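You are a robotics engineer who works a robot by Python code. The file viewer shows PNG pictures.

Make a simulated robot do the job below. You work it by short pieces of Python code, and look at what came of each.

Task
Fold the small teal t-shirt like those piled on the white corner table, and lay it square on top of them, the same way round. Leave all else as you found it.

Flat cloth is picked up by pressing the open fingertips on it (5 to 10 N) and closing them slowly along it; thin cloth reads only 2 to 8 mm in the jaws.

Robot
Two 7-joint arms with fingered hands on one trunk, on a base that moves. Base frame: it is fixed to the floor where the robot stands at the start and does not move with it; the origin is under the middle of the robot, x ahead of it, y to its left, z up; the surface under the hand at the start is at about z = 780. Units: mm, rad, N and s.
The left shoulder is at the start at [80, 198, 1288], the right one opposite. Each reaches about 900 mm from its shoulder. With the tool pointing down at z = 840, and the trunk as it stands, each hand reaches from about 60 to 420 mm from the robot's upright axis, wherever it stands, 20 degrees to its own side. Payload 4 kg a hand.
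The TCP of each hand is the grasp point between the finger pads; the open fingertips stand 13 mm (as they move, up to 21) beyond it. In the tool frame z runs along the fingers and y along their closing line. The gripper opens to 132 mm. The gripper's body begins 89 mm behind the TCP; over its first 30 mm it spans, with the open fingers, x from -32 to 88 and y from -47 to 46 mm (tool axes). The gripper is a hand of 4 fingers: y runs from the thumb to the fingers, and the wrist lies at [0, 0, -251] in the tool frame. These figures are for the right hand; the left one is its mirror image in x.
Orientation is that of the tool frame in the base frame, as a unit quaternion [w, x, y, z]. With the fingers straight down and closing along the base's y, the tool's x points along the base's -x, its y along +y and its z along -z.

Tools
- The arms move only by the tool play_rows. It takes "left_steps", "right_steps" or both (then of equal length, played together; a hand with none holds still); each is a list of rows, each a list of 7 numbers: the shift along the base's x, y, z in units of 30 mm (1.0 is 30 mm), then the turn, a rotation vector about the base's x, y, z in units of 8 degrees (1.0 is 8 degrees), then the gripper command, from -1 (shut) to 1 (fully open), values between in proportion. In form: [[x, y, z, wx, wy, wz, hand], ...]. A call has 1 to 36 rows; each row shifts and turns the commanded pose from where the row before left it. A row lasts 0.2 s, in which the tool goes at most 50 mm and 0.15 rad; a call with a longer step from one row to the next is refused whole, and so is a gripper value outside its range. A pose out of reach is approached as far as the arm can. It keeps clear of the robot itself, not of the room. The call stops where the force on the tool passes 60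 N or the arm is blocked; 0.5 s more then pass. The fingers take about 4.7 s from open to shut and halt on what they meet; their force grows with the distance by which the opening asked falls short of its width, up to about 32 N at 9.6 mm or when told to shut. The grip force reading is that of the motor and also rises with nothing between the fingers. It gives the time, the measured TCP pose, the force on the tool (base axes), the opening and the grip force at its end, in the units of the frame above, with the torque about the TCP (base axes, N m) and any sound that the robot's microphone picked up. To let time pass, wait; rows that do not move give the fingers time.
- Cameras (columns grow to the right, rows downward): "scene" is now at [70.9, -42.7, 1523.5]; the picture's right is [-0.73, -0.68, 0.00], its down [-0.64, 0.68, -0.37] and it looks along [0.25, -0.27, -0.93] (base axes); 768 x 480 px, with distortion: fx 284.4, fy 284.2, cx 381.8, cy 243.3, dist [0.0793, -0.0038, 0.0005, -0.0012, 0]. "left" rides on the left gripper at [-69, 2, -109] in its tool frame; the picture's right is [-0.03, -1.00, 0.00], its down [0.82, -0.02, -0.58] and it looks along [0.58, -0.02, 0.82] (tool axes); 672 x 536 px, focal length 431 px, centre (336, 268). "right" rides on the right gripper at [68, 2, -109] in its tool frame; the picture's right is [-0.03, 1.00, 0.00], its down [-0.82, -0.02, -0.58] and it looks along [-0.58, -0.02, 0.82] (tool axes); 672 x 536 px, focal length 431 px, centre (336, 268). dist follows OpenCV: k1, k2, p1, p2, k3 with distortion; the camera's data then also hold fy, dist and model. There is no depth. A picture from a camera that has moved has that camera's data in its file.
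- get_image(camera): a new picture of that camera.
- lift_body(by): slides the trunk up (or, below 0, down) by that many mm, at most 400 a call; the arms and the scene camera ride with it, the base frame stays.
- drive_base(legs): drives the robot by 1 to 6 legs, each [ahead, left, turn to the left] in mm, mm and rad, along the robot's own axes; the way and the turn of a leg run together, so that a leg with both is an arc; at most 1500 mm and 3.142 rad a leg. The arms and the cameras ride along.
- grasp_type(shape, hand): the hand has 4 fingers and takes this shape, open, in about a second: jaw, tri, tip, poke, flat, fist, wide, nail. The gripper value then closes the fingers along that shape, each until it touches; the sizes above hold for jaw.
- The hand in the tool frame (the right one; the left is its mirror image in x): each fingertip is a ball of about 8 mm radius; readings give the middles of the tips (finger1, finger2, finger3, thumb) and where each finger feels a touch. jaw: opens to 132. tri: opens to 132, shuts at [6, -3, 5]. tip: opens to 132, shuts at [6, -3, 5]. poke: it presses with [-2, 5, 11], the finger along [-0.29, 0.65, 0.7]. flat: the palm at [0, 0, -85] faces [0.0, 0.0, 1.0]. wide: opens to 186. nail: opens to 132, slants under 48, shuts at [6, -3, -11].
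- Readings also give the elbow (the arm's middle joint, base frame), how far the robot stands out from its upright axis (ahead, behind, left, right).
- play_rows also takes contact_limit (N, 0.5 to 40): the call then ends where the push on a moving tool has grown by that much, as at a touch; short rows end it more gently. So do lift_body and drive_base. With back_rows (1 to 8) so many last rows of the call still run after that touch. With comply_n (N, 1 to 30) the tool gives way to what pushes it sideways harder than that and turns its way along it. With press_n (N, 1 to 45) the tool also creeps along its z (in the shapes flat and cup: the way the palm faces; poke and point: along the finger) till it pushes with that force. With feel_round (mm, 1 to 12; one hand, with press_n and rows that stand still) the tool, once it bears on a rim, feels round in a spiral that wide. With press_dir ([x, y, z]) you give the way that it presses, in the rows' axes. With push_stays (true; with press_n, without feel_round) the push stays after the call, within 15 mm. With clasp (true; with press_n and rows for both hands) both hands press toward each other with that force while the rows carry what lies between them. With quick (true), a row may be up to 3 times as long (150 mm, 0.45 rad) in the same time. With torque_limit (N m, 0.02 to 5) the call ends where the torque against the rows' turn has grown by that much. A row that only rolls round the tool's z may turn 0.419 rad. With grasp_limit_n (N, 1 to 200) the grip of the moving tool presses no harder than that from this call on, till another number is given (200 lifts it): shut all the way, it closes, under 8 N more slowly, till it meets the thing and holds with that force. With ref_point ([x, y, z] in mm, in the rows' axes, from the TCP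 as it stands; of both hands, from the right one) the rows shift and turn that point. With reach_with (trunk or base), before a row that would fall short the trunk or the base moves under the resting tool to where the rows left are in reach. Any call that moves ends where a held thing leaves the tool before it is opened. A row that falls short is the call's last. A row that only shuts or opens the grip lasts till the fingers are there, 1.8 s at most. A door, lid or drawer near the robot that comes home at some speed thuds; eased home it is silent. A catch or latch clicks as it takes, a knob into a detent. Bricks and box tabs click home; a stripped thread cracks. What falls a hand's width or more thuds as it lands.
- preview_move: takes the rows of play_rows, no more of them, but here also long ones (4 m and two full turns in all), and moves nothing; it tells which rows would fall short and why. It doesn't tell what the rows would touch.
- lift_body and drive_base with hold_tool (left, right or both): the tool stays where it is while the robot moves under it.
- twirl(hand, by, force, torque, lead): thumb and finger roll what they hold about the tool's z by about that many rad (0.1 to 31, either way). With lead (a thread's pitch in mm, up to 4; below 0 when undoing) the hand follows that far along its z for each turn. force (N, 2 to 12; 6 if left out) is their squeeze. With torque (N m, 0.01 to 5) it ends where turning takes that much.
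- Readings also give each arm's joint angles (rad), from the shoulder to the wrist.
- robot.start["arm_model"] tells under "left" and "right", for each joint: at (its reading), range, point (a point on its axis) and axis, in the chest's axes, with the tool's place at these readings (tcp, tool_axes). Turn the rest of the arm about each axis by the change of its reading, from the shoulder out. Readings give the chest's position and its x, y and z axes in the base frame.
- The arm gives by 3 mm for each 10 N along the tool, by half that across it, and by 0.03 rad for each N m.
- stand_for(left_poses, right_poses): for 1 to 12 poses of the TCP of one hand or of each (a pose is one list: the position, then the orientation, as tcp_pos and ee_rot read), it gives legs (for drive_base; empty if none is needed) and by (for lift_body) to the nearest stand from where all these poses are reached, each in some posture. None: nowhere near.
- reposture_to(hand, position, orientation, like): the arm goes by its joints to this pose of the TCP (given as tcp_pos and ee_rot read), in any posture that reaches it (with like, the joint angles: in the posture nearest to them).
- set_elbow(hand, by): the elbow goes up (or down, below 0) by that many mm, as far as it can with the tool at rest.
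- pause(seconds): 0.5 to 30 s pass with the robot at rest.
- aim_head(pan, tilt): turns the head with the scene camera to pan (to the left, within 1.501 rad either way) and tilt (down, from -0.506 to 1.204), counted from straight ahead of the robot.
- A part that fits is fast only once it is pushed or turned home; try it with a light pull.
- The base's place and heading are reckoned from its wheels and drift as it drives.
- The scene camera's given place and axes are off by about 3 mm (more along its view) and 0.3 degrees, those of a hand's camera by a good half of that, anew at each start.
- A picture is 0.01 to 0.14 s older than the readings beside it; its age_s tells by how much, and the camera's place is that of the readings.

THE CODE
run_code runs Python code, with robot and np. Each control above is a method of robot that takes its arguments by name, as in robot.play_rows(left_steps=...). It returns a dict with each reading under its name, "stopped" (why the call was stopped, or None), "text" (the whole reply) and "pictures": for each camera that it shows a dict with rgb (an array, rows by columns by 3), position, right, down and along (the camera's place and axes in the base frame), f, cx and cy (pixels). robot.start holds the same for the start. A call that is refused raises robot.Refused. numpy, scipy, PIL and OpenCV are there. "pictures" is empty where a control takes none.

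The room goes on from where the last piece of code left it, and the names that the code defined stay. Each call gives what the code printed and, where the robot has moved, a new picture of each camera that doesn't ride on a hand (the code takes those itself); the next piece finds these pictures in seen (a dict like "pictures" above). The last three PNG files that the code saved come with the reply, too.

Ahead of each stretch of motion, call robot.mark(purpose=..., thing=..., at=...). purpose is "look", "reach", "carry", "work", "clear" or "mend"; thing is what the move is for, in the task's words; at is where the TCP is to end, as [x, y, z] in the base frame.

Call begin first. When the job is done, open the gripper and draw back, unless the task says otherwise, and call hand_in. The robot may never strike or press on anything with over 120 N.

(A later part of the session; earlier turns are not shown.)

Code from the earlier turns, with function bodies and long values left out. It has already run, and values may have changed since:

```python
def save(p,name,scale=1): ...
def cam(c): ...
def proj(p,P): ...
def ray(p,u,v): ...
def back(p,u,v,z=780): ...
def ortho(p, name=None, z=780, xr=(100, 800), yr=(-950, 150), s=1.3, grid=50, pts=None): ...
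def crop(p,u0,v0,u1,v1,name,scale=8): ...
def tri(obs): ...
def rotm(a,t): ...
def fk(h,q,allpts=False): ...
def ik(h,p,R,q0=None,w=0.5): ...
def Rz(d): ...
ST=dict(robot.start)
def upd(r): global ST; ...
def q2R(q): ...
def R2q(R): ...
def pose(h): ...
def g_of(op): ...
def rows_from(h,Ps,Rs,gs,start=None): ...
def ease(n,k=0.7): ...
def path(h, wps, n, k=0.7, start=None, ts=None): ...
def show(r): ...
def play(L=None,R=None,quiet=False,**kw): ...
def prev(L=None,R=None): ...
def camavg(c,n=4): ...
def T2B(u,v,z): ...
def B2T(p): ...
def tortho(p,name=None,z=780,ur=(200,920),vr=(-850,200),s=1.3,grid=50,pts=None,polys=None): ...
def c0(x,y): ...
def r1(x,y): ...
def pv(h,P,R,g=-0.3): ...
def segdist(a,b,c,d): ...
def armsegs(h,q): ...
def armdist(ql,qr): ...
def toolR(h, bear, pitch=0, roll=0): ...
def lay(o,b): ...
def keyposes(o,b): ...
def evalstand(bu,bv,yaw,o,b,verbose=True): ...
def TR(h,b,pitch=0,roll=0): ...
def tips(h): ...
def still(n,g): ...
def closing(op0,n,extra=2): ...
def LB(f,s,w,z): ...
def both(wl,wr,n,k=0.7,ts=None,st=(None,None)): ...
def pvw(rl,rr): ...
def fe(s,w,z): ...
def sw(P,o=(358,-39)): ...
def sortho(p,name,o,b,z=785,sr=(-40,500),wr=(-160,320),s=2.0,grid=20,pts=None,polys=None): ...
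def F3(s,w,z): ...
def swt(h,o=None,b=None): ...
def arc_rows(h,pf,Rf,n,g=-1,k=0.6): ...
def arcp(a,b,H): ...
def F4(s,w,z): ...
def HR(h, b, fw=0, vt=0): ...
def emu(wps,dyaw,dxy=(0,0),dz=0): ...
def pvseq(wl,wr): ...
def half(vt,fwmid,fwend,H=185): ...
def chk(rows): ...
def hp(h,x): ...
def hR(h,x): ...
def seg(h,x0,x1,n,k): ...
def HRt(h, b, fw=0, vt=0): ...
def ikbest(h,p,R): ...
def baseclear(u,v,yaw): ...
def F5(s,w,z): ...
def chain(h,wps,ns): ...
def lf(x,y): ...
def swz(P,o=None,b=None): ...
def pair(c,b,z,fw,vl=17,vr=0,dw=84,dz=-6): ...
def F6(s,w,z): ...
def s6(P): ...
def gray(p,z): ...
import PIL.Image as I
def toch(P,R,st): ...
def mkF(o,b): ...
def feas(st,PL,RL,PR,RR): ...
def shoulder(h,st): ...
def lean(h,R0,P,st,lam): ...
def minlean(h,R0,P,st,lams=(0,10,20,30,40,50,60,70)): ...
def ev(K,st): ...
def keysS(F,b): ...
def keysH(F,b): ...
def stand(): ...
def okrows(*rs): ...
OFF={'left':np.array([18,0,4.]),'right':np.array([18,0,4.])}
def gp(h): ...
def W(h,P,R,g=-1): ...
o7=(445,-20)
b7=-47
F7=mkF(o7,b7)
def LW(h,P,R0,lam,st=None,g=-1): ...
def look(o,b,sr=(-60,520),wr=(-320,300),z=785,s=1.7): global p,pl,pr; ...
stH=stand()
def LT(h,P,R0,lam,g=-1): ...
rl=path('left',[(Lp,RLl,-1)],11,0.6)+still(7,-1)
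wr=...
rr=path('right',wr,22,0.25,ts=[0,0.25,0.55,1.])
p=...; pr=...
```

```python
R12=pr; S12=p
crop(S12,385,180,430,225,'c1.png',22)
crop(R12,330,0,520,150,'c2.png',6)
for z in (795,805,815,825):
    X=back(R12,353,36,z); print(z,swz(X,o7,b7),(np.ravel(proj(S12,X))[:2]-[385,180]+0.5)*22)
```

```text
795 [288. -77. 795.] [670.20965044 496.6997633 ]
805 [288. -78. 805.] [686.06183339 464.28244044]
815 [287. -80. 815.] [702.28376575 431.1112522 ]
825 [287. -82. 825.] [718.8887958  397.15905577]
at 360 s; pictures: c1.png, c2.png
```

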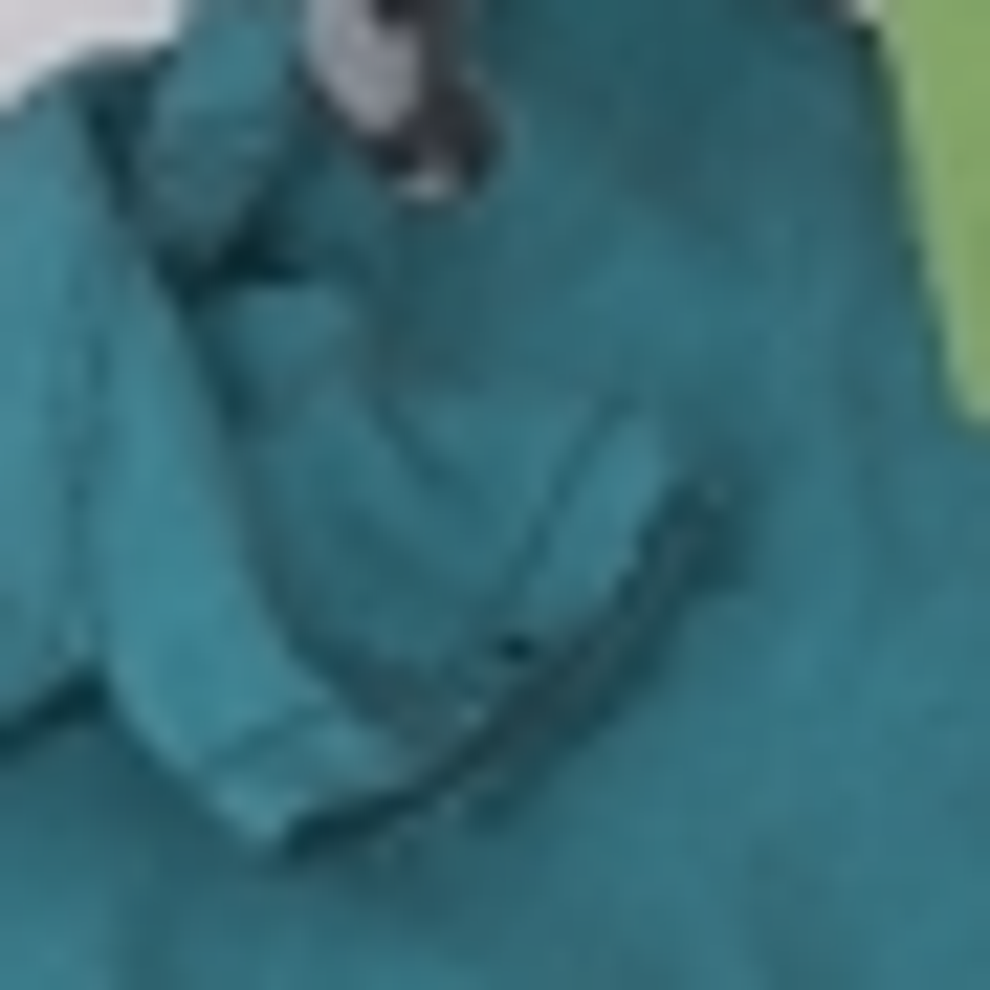

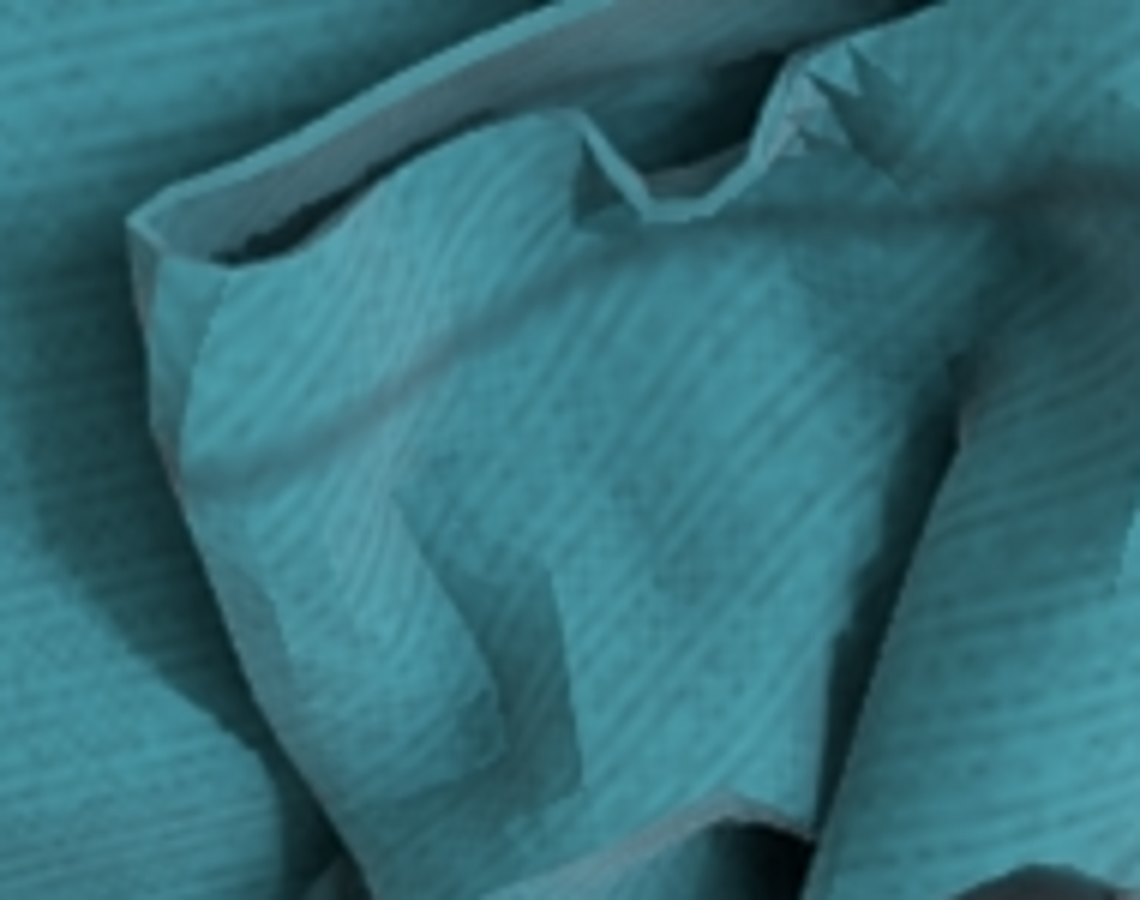

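```python
RtR=HR('right',b7+4,0,-6)
rr=path('right',[(F7(286,-80,840),RtR,g_of(36)),(F7(285,-83,802.5),RtR,g_of(30))],14,0.5,ts=[0,0.62,1.])
if okrows(rr) and pvw(still(14,-1),rr):
    robot.mark(purpose='mend',thing='small teal t-shirt',at=[float(x) for x in F7(285,-83,802)])
    r=play(R=rr); print(swt('right',o7,b7))
    pr=camavg('right',3); save(pr,'r.png',2)
```

```text
every row is in reach
stopped: None clock 363.0
left [ 283.4 -196.4  808.8] [ 0.188  0.46   0.863 -0.091] F [-0.6, -1.2, 0.2] open 7.5 gf 32.0 q [-0.686, -0.874, 0.878, 1.841, 2.613, 1.71, -2.121]
right [ 483.2 -427.6  803. ] [-0.05  -0.27   0.961 -0.016] F [0.2, 0.7, 2.3] open 28.6 gf 0.2 q [-0.089, 0.307, 0.661, 0.763, 2.246, 2.271, 0.009]
[[ 262.5 -102.7  799.9]
 [ 261.5  -67.   794.8]
 [ 307.1  -63.8  796.2]
 [ 308.9  -99.4  799.1]]
at 363 s; pictures: scene, r.png
```

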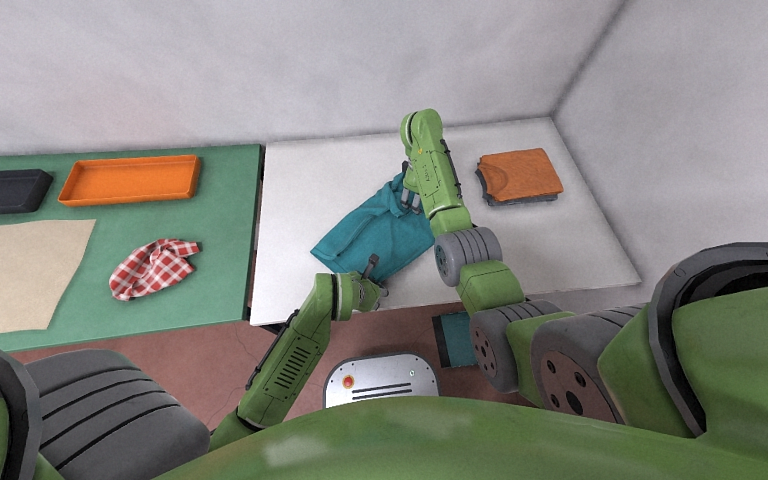

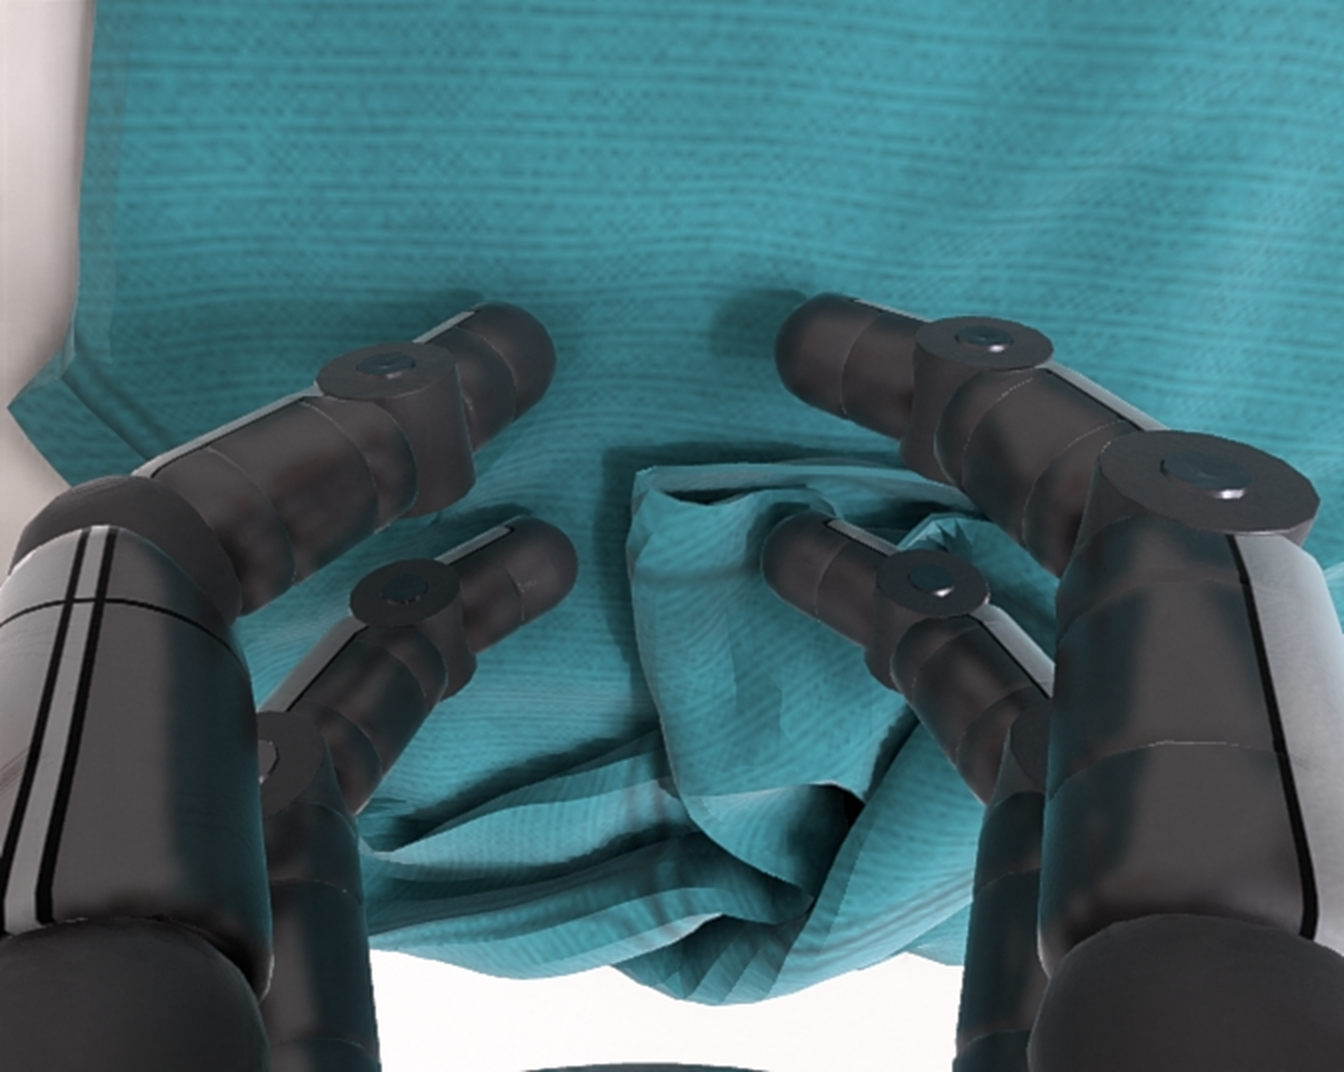

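```python
cl=closing(30,6)
for i in range(6): cl[i][2]=-0.55/30
r=play(R=cl); print(swt('right',o7,b7))
pr=camavg('right',3); save(pr,'r1.png',1)
OFF['right']=np.array([-18,0,3.])
wr=[LW('right',F7(284,-35,880),HR('right',b7+2),2),LW('right',F7(282,55,940),HR('right',b7),12),LW('right',F7(276,158,902),HR('right',b7),24)]
q=np.array(ST['right_joint angles']); qL=np.array(ST['left_joint angles'])
for w in wr:
    q,e=ik('right',*toch(w[0],w[1],stH),q); print(round(e,1),np.round(q,2),round(armdist(qL,q)))
rr=path('right',wr,20,0.6); print(chk(rr),pvw(still(20,-1),rr))
```

```text
stopped: None clock 366.3
left [ 283.4 -196.3  808.7] [ 0.188  0.46   0.863 -0.091] F [-0.5, -1.2, 0.4] open 7.5 gf 32.0 q [-0.686, -0.873, 0.878, 1.841, 2.615, 1.71, -2.121]
right [ 483.1 -427.7  800.7] [-0.048 -0.271  0.961 -0.015] F [0.4, 0.1, 4.4] open 0.0 gf 32.0 q [-0.089, 0.307, 0.653, 0.766, 2.255, 2.26, 0.016]
[[ 280.6 -101.8  796. ]
 [ 275.5  -65.5  793.1]
 [ 290.5  -65.6  792.1]
 [ 289.6 -101.1  797.7]]
0.0 [-0.08  0.29  0.81  0.81  2.23  2.4  -0.04] 243
0.0 [-0.18  0.5   0.68  0.81  2.35  2.24  0.2 ] 234
0.0 [-0.26  0.71  0.37  0.72  2.65  1.65  0.59] 217
every row is in reach
(np.float64(22.8), np.float64(0.036)) True
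at 366 s; pictures: scene, r1.png
```

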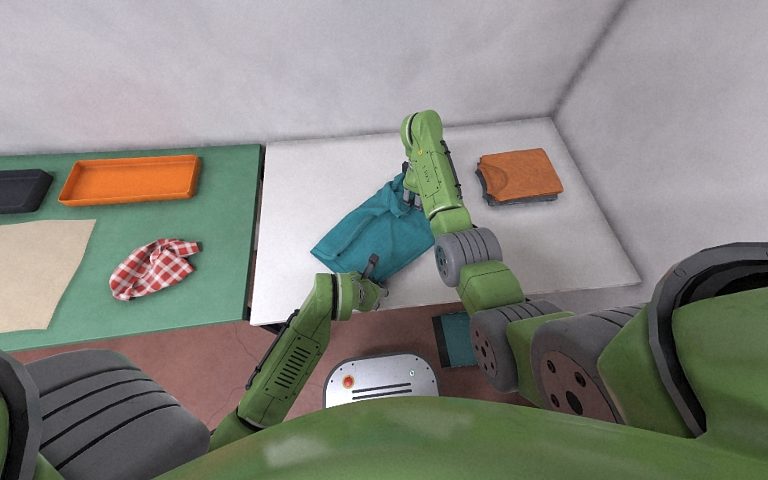

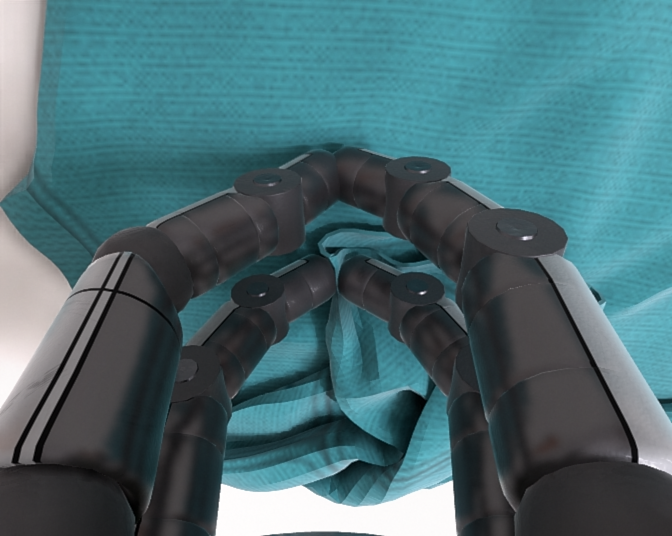

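```python
robot.mark(purpose='mend',thing='small teal t-shirt',at=[float(x) for x in wr[-1][0]])
r=play(R=rr[:4]); print(swz(gp('right'),o7,b7))
pr=camavg('right',3); save(pr,'r.png',2)
```

```text
stopped: None clock 367.7
left [ 283.4 -196.4  808.8] [ 0.188  0.46   0.863 -0.091] F [-0.4, -1.1, 0.3] open 7.5 gf 31.9 q [-0.686, -0.874, 0.878, 1.841, 2.613, 1.71, -2.121]
right [ 492.  -422.8  843.2] [-0.02  -0.263  0.965 -0.011] F [-0.2, 1.7, -0.8] open 0.0 gf 32.3 q [-0.084, 0.272, 0.764, 0.803, 2.217, 2.368, -0.042]
[284. -55. 839.]
at 368 s; pictures: scene, r.png
```

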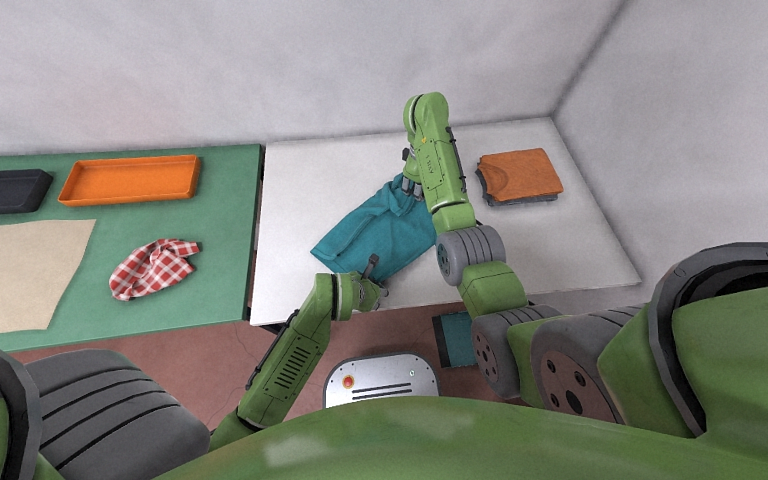

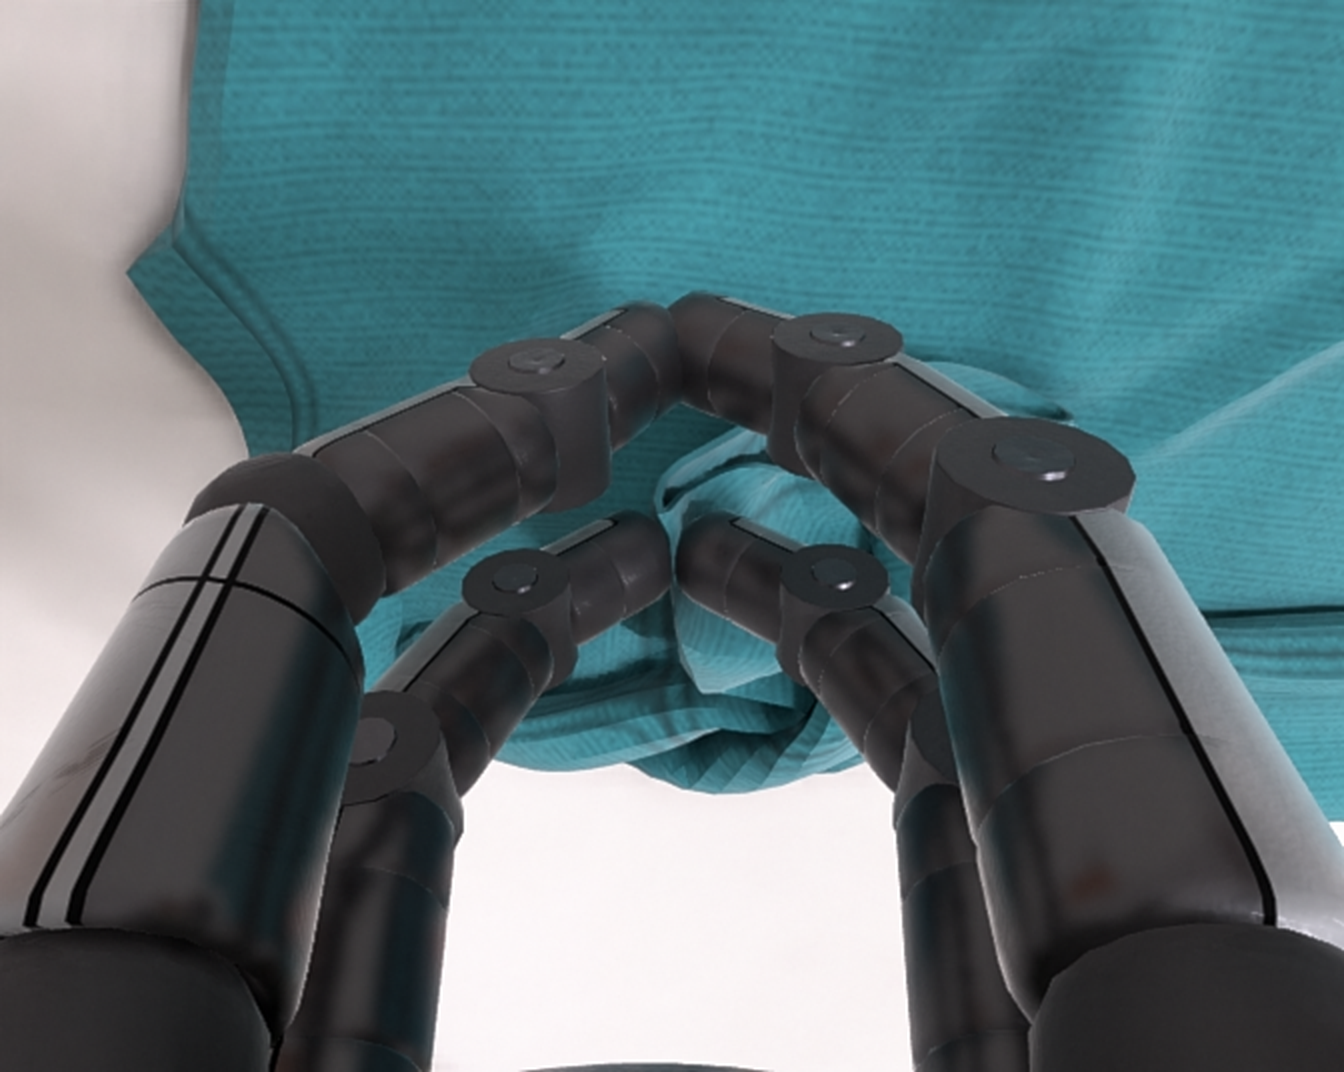

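```python
r=play(R=rr[4:]); print(swz(gp('right'),o7,b7))
pr=camavg('right',3); save(pr,'r.png',2)
p=camavg('scene',10); sortho(p,'so.png',o7,b7,z=792,sr=(-100,460),wr=(-280,240),s=1.9,grid=40)
```

```text
stopped: None clock 374.3
left [ 283.6 -196.1  808.7] [ 0.188  0.46   0.863 -0.091] F [-0.4, -1.1, 0.3] open 7.5 gf 31.9 q [-0.688, -0.874, 0.878, 1.843, 2.613, 1.709, -2.119]
right [ 676.2 -315.7  896.4] [ 0.198 -0.234  0.951 -0.046] F [-0.6, -1.7, -2.5] open 0.0 gf 32.2 q [-0.274, 0.723, 0.321, 0.78, 2.628, 1.695, 0.581]
[276. 158. 900.]
at 375 s; pictures: scene, r.png, so.png
```

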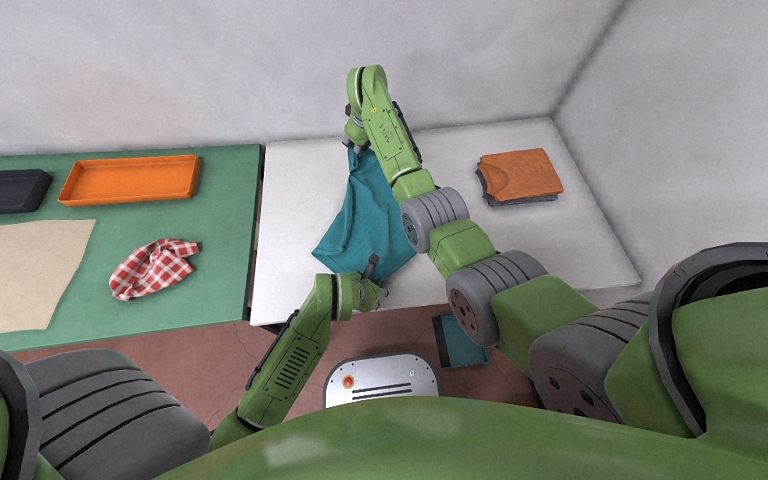

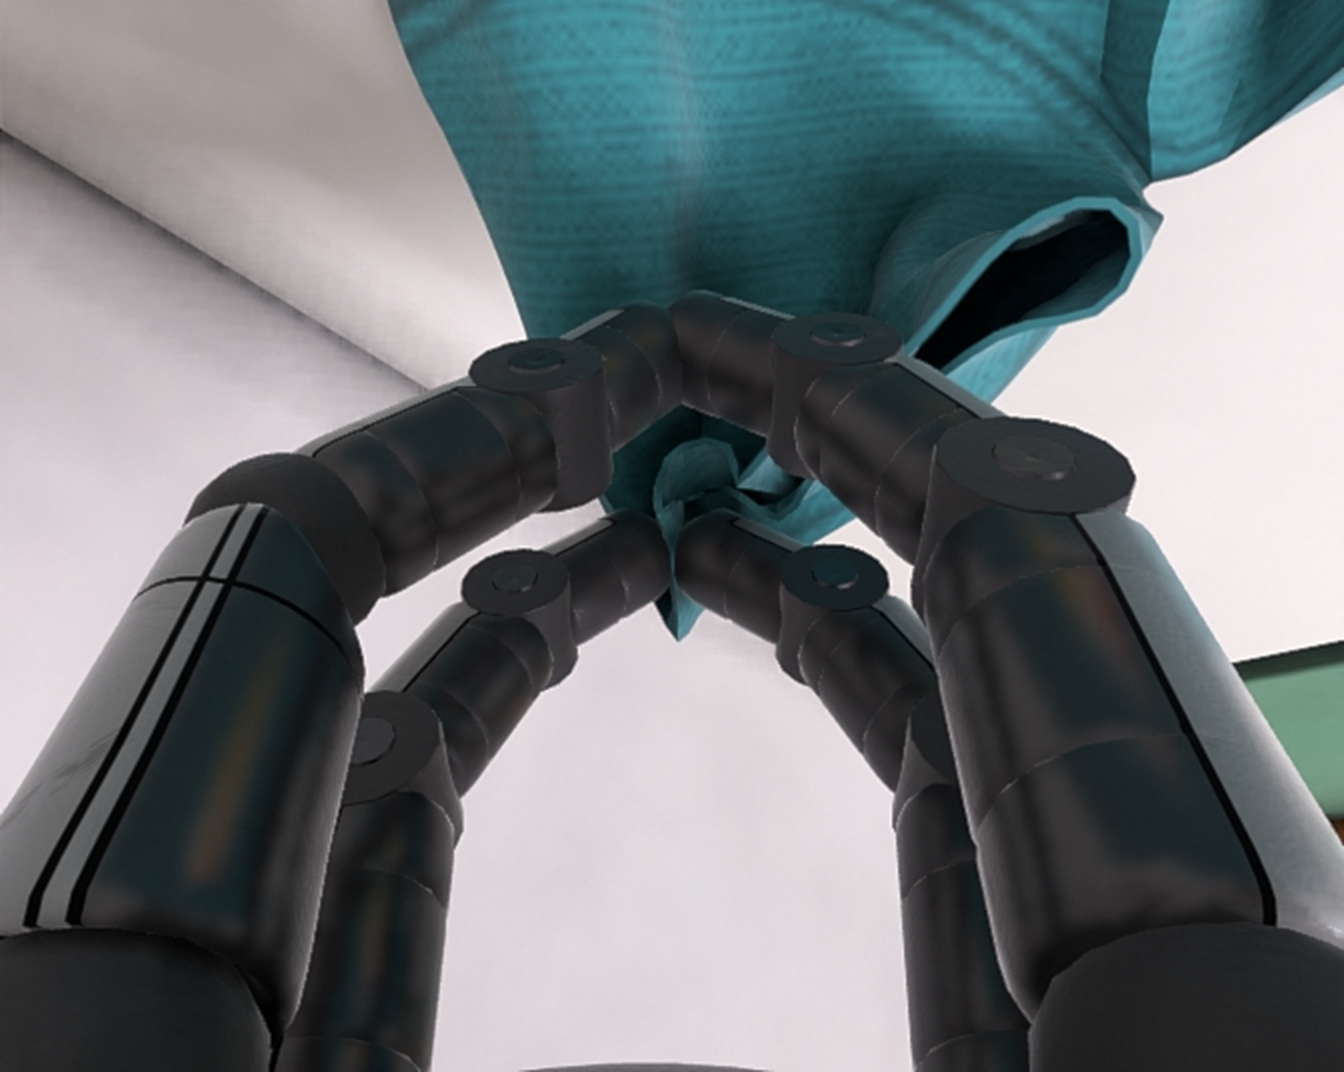

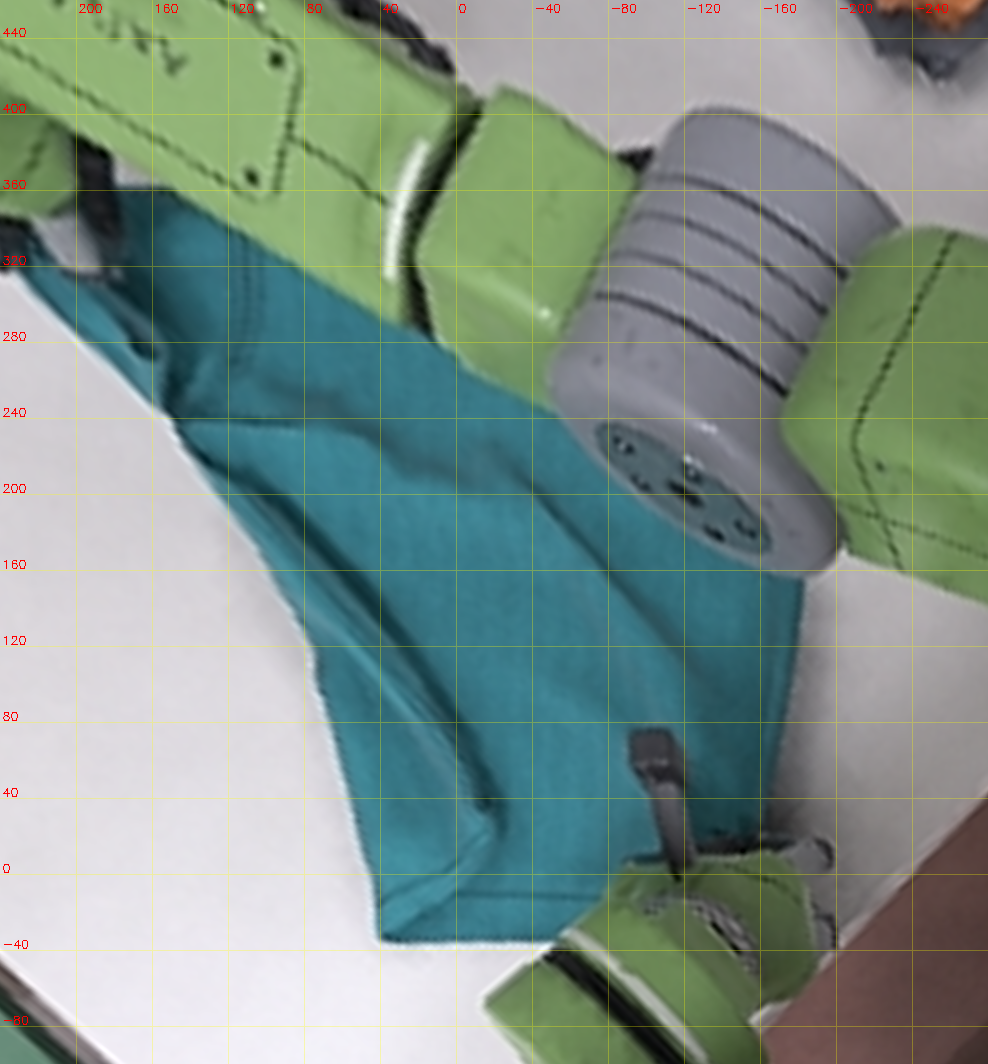

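```python
wl=[(F7(-12,-156,807),lean('left',TR('left',b7-174),F7(-12,-152,809),stH,16),g_of(44)),LT('left',F7(-2,-135,855),TR('left',b7-168),12,g_of(50)),LT('left',F7(35,-12,868),TR('left',b7-146),6,g_of(50))]
qR=np.array(ST['right_joint angles']); q=np.array(ST['left_joint angles'])
for w in wl+[(F7(42,-8,800),TR('left',b7-142),0)]:
    q,e=ik('left',*toch(w[0],w[1],stH),q); print(round(e,1),np.round(q,2),round(armdist(q,qR)))
rl=path('left',wl,15,0.35,ts=[0,0.28,0.5,1.])
if okrows(rl) and pvw(rl,still(15,-1)):
    robot.mark(purpose='mend',thing='small teal t-shirt',at=[float(x) for x in wl[-1][0]])
    r=play(L=rl)
    S13=p
    pl=camavg('left',4); save(pl,'l.png',2); L13=pl
    sortho(pl,'o1.png',o7,b7,z=795,sr=(-70,130),wr=(-100,100),s=4.5)
```

```text
0.0 [-0.7  -0.79  0.98  1.68  2.51  1.94 -2.22] 181
0.0 [-0.64 -0.77  1.19  1.56  2.35  2.22 -2.34] 155
0.0 [-0.35 -0.38  1.22  1.14  2.23  2.4  -2.36] 154
0.0 [-0.35 -0.21  1.    1.01  2.31  2.28 -2.21] 144
every row is in reach
stopped: None clock 380.9
left [ 429.5 -173.3  868.3] [ 0.047  0.245  0.968 -0.022] F [-1.0, 0.1, -0.5] open 49.3 gf 0.1 q [-0.346, -0.405, 1.243, 1.157, 2.222, 2.423, -2.381]
right [ 676.  -315.6  896.6] [ 0.199 -0.235  0.95  -0.045] F [-1.0, -1.4, -1.8] open 0.0 gf 31.9 q [-0.276, 0.719, 0.325, 0.785, 2.627, 1.696, 0.581]
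at 381 s; pictures: scene, l.png, o1.png
```

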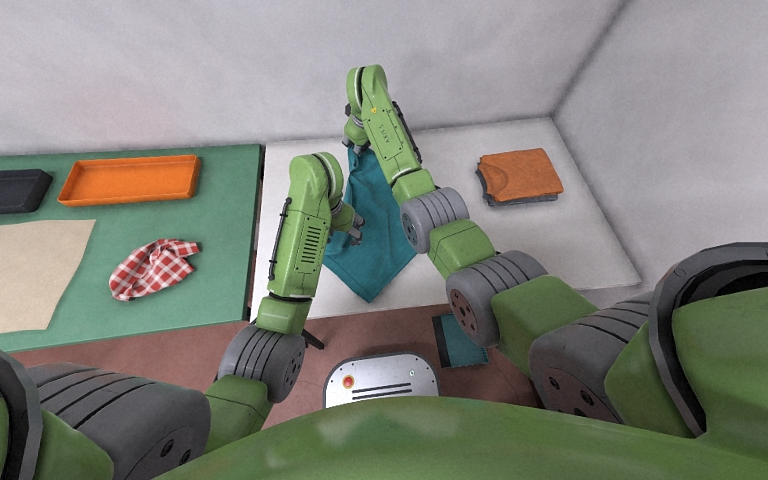

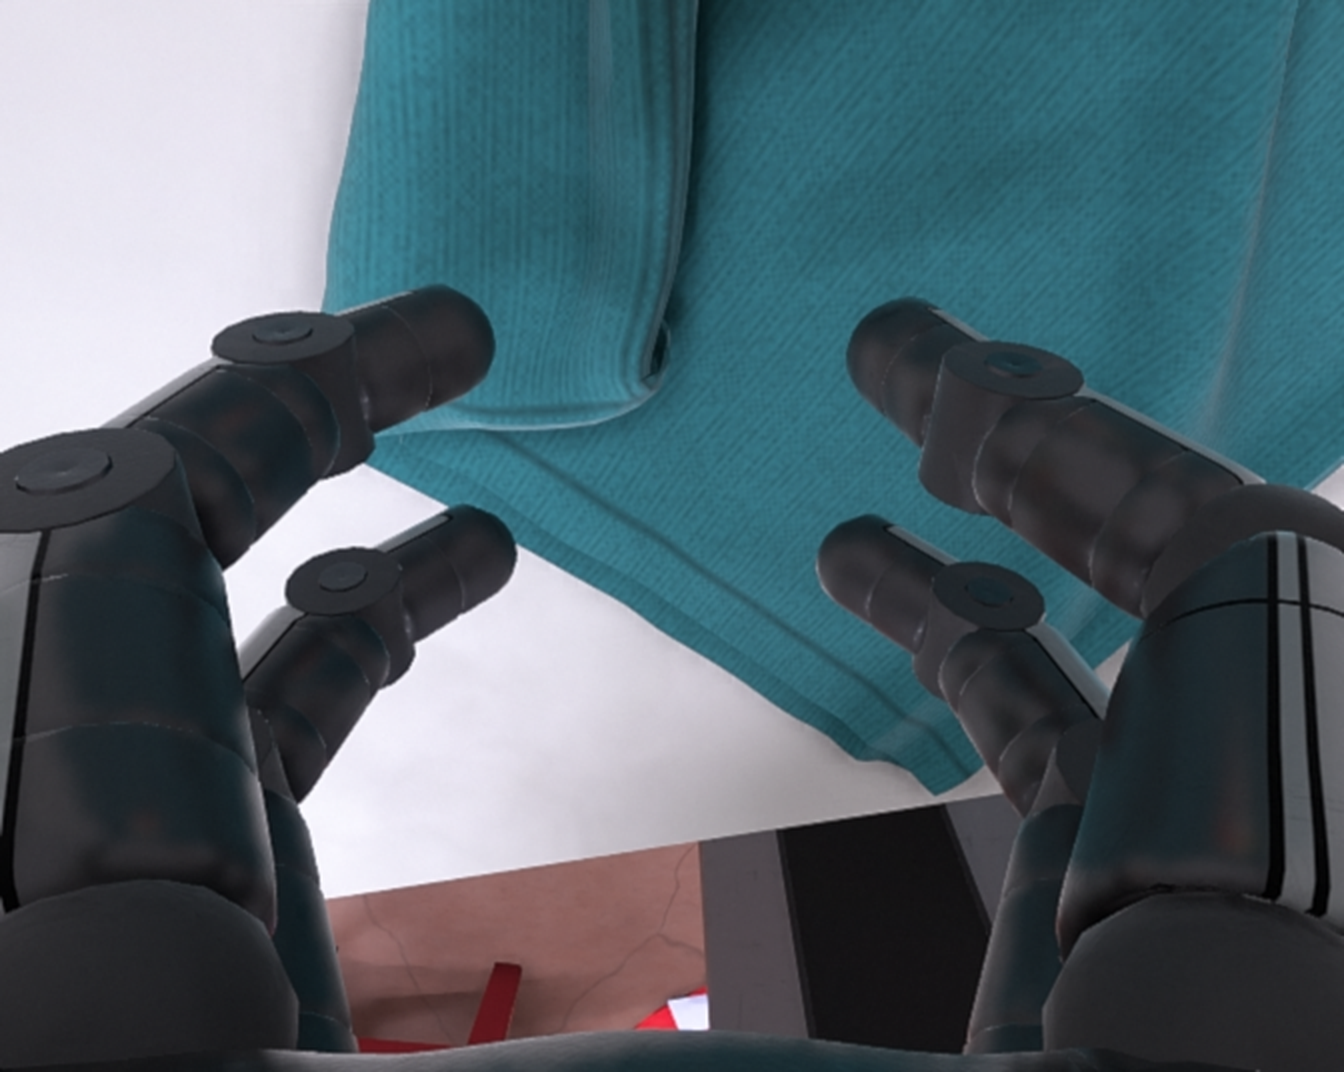

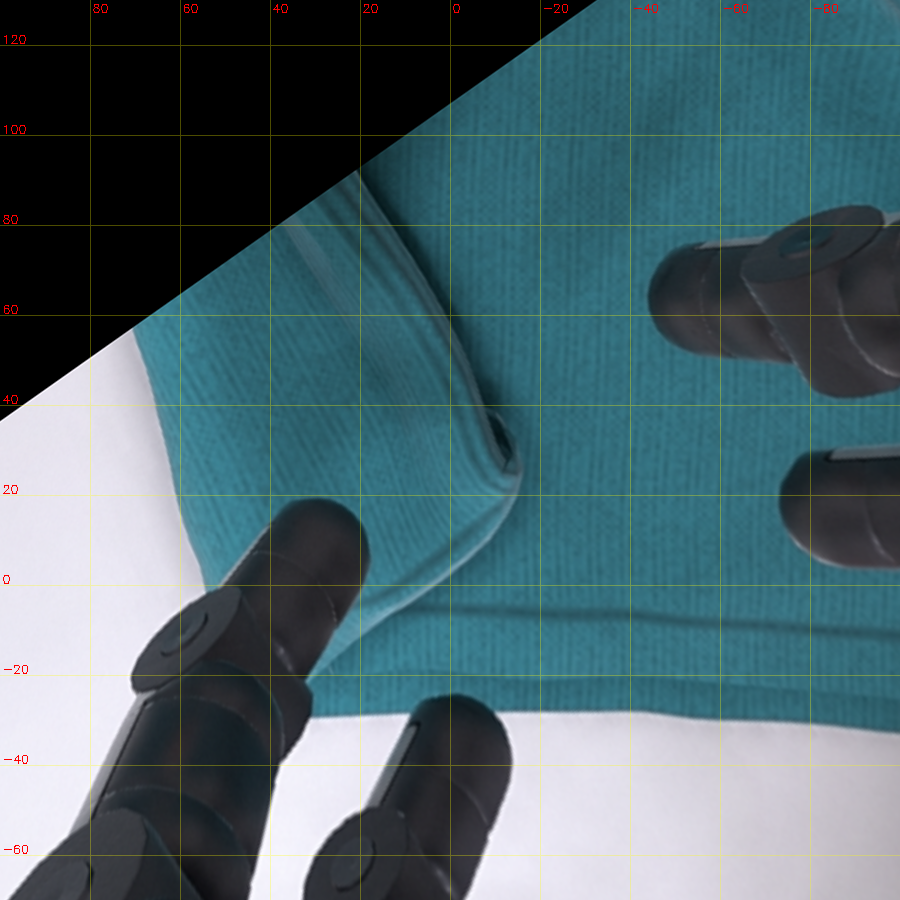

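```python
RtL=TR('left',b7-154)
rl=path('left',[(F7(57,9,835),RtL,g_of(34)),(F7(60,12,801.5),RtL,g_of(30))],10,0.5,ts=[0,0.55,1.])
if okrows(rl) and pvw(rl,still(10,-1)):
    robot.mark(purpose='mend',thing='small teal t-shirt',at=[float(x) for x in F7(60,12,801)])
    r=play(L=rl); print(swt('left',o7,b7))
    pl=camavg('left',3); a=pl['rgb']
    if not r['stopped']:
        cl=closing(30,6)
        for i in range(6): cl[i][2]=-0.55/30
        r=play(L=cl); print(swt('left',o7,b7))
        pl=camavg('left',3); I.fromarray(np.hstack([a,pl['rgb']]).astype(np.uint8)).save('hands.png')
```

```text
every row is in reach
stopped: None clock 386.3
left [ 463.  -184.7  800.8] [0.    0.311 0.951 0.002] F [-0.8, 0.3, 1.1] open 30.9 gf 0.1 q [-0.328, -0.131, 1.011, 0.916, 2.327, 2.255, -2.421]
right [ 676.3 -315.8  896.4] [ 0.199 -0.235  0.95  -0.045] F [-0.9, -1.5, -1.8] open 0.0 gf 32.4 q [-0.276, 0.717, 0.325, 0.785, 2.627, 1.698, 0.579]
[[ 6.630e+01  4.160e+01  7.963e+02]
 [ 3.470e+01  2.480e+01  7.962e+02]
 [ 5.410e+01 -1.640e+01  7.960e+02]
 [ 8.800e+01  2.000e-01  7.963e+02]]
stopped: None clock 388.7
left [ 462.9 -184.9  797.9] [0.    0.311 0.951 0.002] F [0.7, 0.8, 2.1] open 13.6 gf 32.3 q [-0.328, -0.129, 1.002, 0.918, 2.334, 2.244, -2.414]
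right [ 676.3 -315.8  896.4] [ 0.199 -0.235  0.95  -0.045] F [-1.0, -1.6, -1.9] open 0.0 gf 32.5 q [-0.276, 0.719, 0.325, 0.785, 2.627, 1.696, 0.579]
[[ 74.8  25.5 797.4]
 [ 41.3  11.5 796.7]
 [ 48.6  -2.9 796.1]
 [ 82.   13.  795.7]]
at 389 s; pictures: scene, hands.png
```

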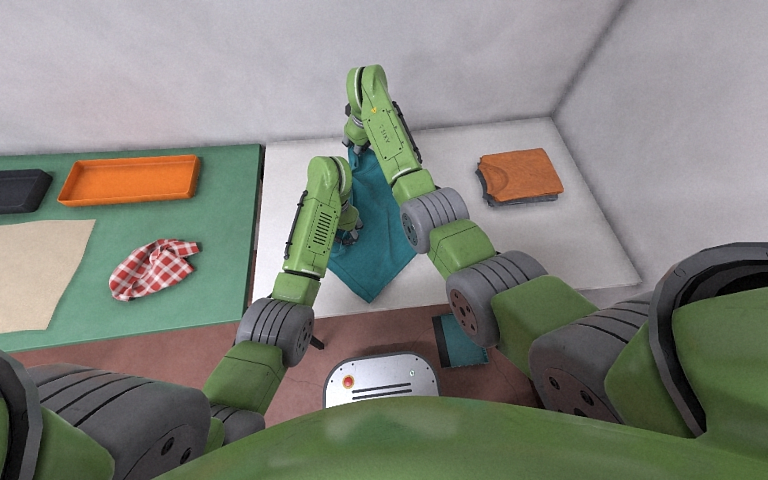

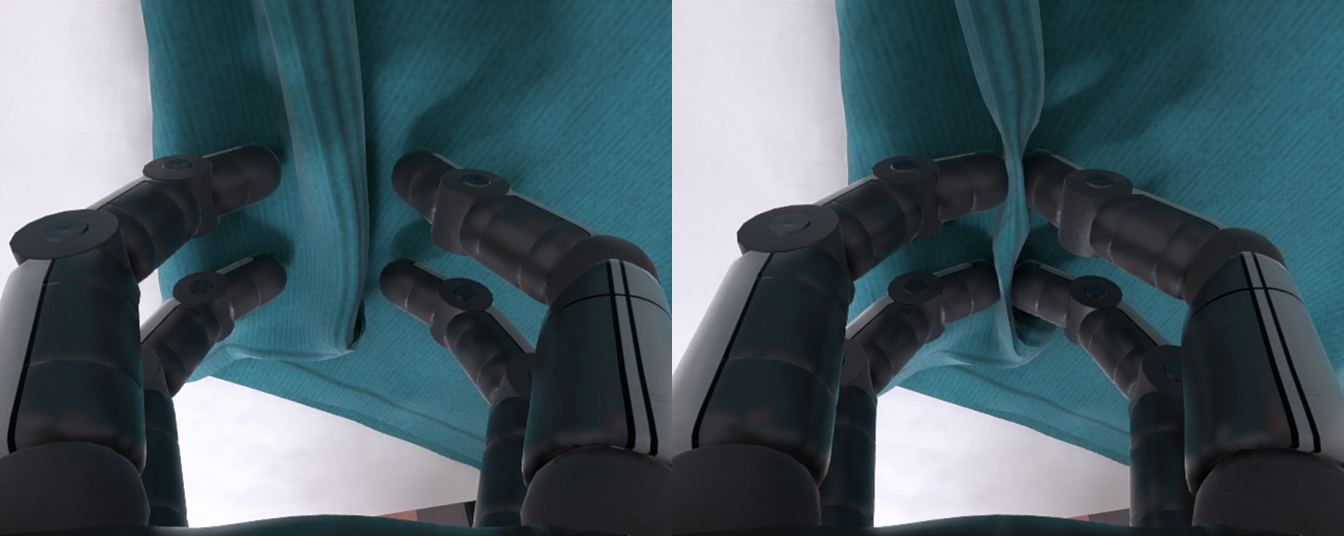

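```python
wl=[LT('left',F7(42,60,850),TR('left',b7-163),3),LT('left',F7(25,112,840),TR('left',b7-170),8),LT('left',F7(24,76,858),TR('left',b7-171),8),LT('left',F7(24,32,840),TR('left',b7-172),7),LT('left',F7(24,12,811),TR('left',b7-173),5)]
pR=pose('right')
wr=[(pR[0],pR[1],-1),(pR[0],pR[1],-1),LW('right',F7(280,66,948),HR('right',b7),12),LW('right',F7(282,-48,900),HR('right',b7-2),2),LW('right',F7(282,-93,814),HR('right',b7-5,0,-4),0)]
ql=np.array(ST['left_joint angles']); qr=np.array(ST['right_joint angles'])
for a,b_ in zip(wl,wr):
    ql,e1=ik('left',*toch(a[0],a[1],stH),ql); qr,e2=ik('right',*toch(b_[0],b_[1],stH),qr); print(round(e1,1),round(e2,1),round(ql[6],2),round(armdist(ql,qr)))
rl,rr=both(wl,wr,30,0.35,ts=[0,0.16,0.32,0.55,0.8,1.])
print(chk(rl),chk(rr))
if okrows(rl,rr) and pvw(rl,rr):
    robot.mark(purpose='work',thing='small teal t-shirt',at=[float(x) for x in wr[-1][0]])
    r=play(rl,rr)
    look(o7,b7,sr=(-100,460),wr=(-280,200),z=792,s=2.0)
```

```text
0.0 0.0 -2.73 178
0.0 0.0 -2.86 225
0.0 0.0 -2.87 249
0.0 0.0 -2.8 273
0.0 0.0 -2.74 271
(np.float64(15.9), np.float64(0.035)) (np.float64(24.1), np.float64(0.035))
every row is in reach
stopped: None clock 398.1
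left [ 445.3 -152.8  811.1] [ 0.044  0.465  0.884 -0.001] F [-0.3, 0.5, 0.5] open 13.3 gf 32.2 q [-0.286, -0.387, 1.15, 1.084, 2.365, 2.192, -2.761]
right [ 456.7 -436.7  818.5] [-0.031 -0.196  0.98  -0.009] F [-0.3, 0.0, 1.3] open 0.0 gf 32.4 q [-0.045, 0.157, 0.761, 0.913, 2.187, 2.4, 0.033]
at 399 s; pictures: scene, hands.png, so.png
```

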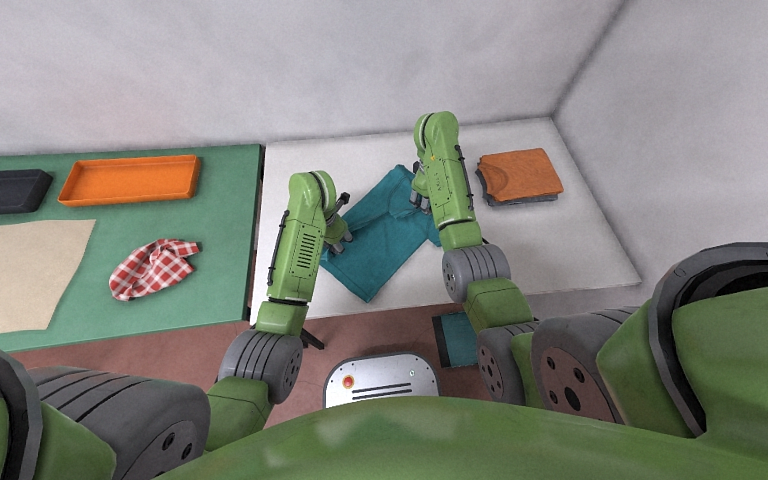

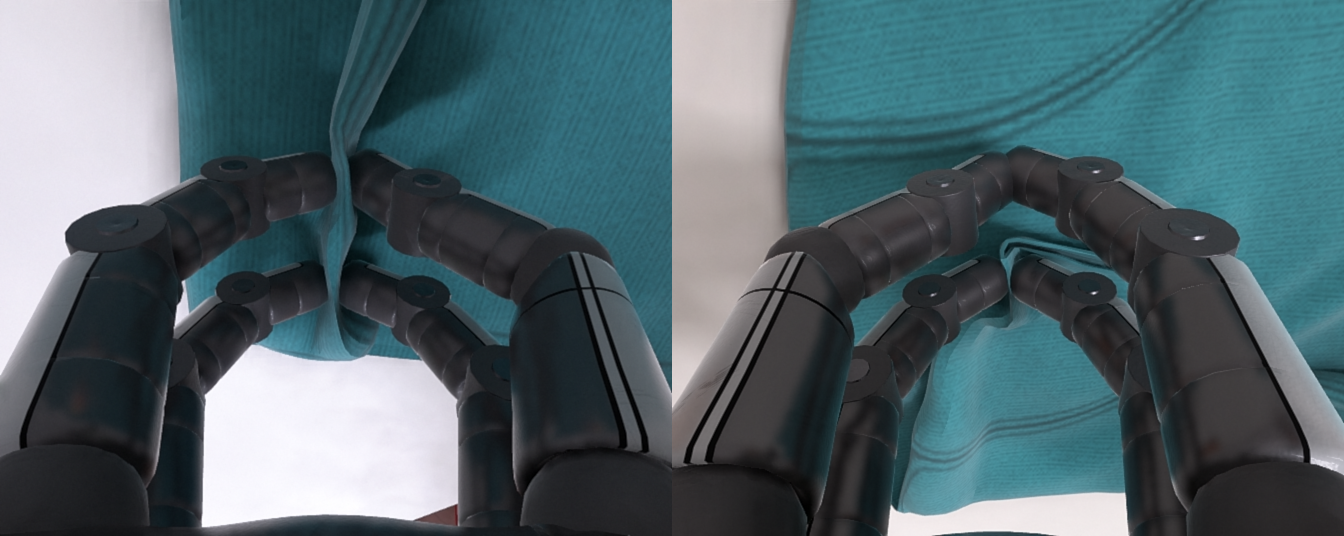

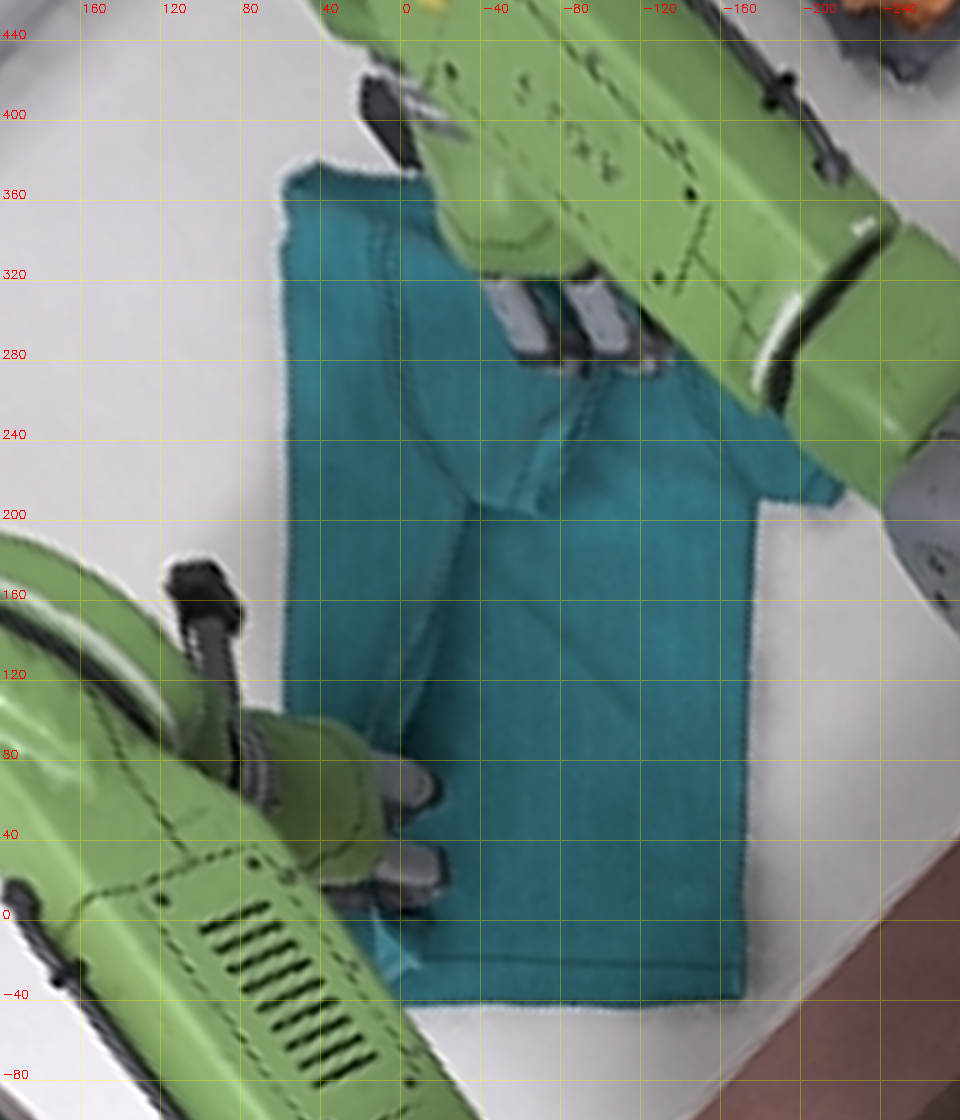

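```python
for px in [(171,5),(178,110),(185,170),(186,300)]: print('L',swz(back(pl,*px,788),o7,b7))
for px in [(230,512),(300,503),(400,498)]: print('R',swz(back(pr,*px,792),o7,b7))
print(swz(pose('left')[0],o7,b7),swz(gp('right'),o7,b7))
crop(pr,170,220,520,536,'c2.png',3)
```

```text
L [ 78.  67. 788.]
L [ 50.  66. 788.]
L [ 31.  65. 788.]
L [-22.  66. 788.]
R [365.  76. 792.]
R [323.  71. 792.]
R [265.  71. 792.]
[ 24.  11. 811.] [282. -93. 814.]
at 399 s; pictures: c2.png
```

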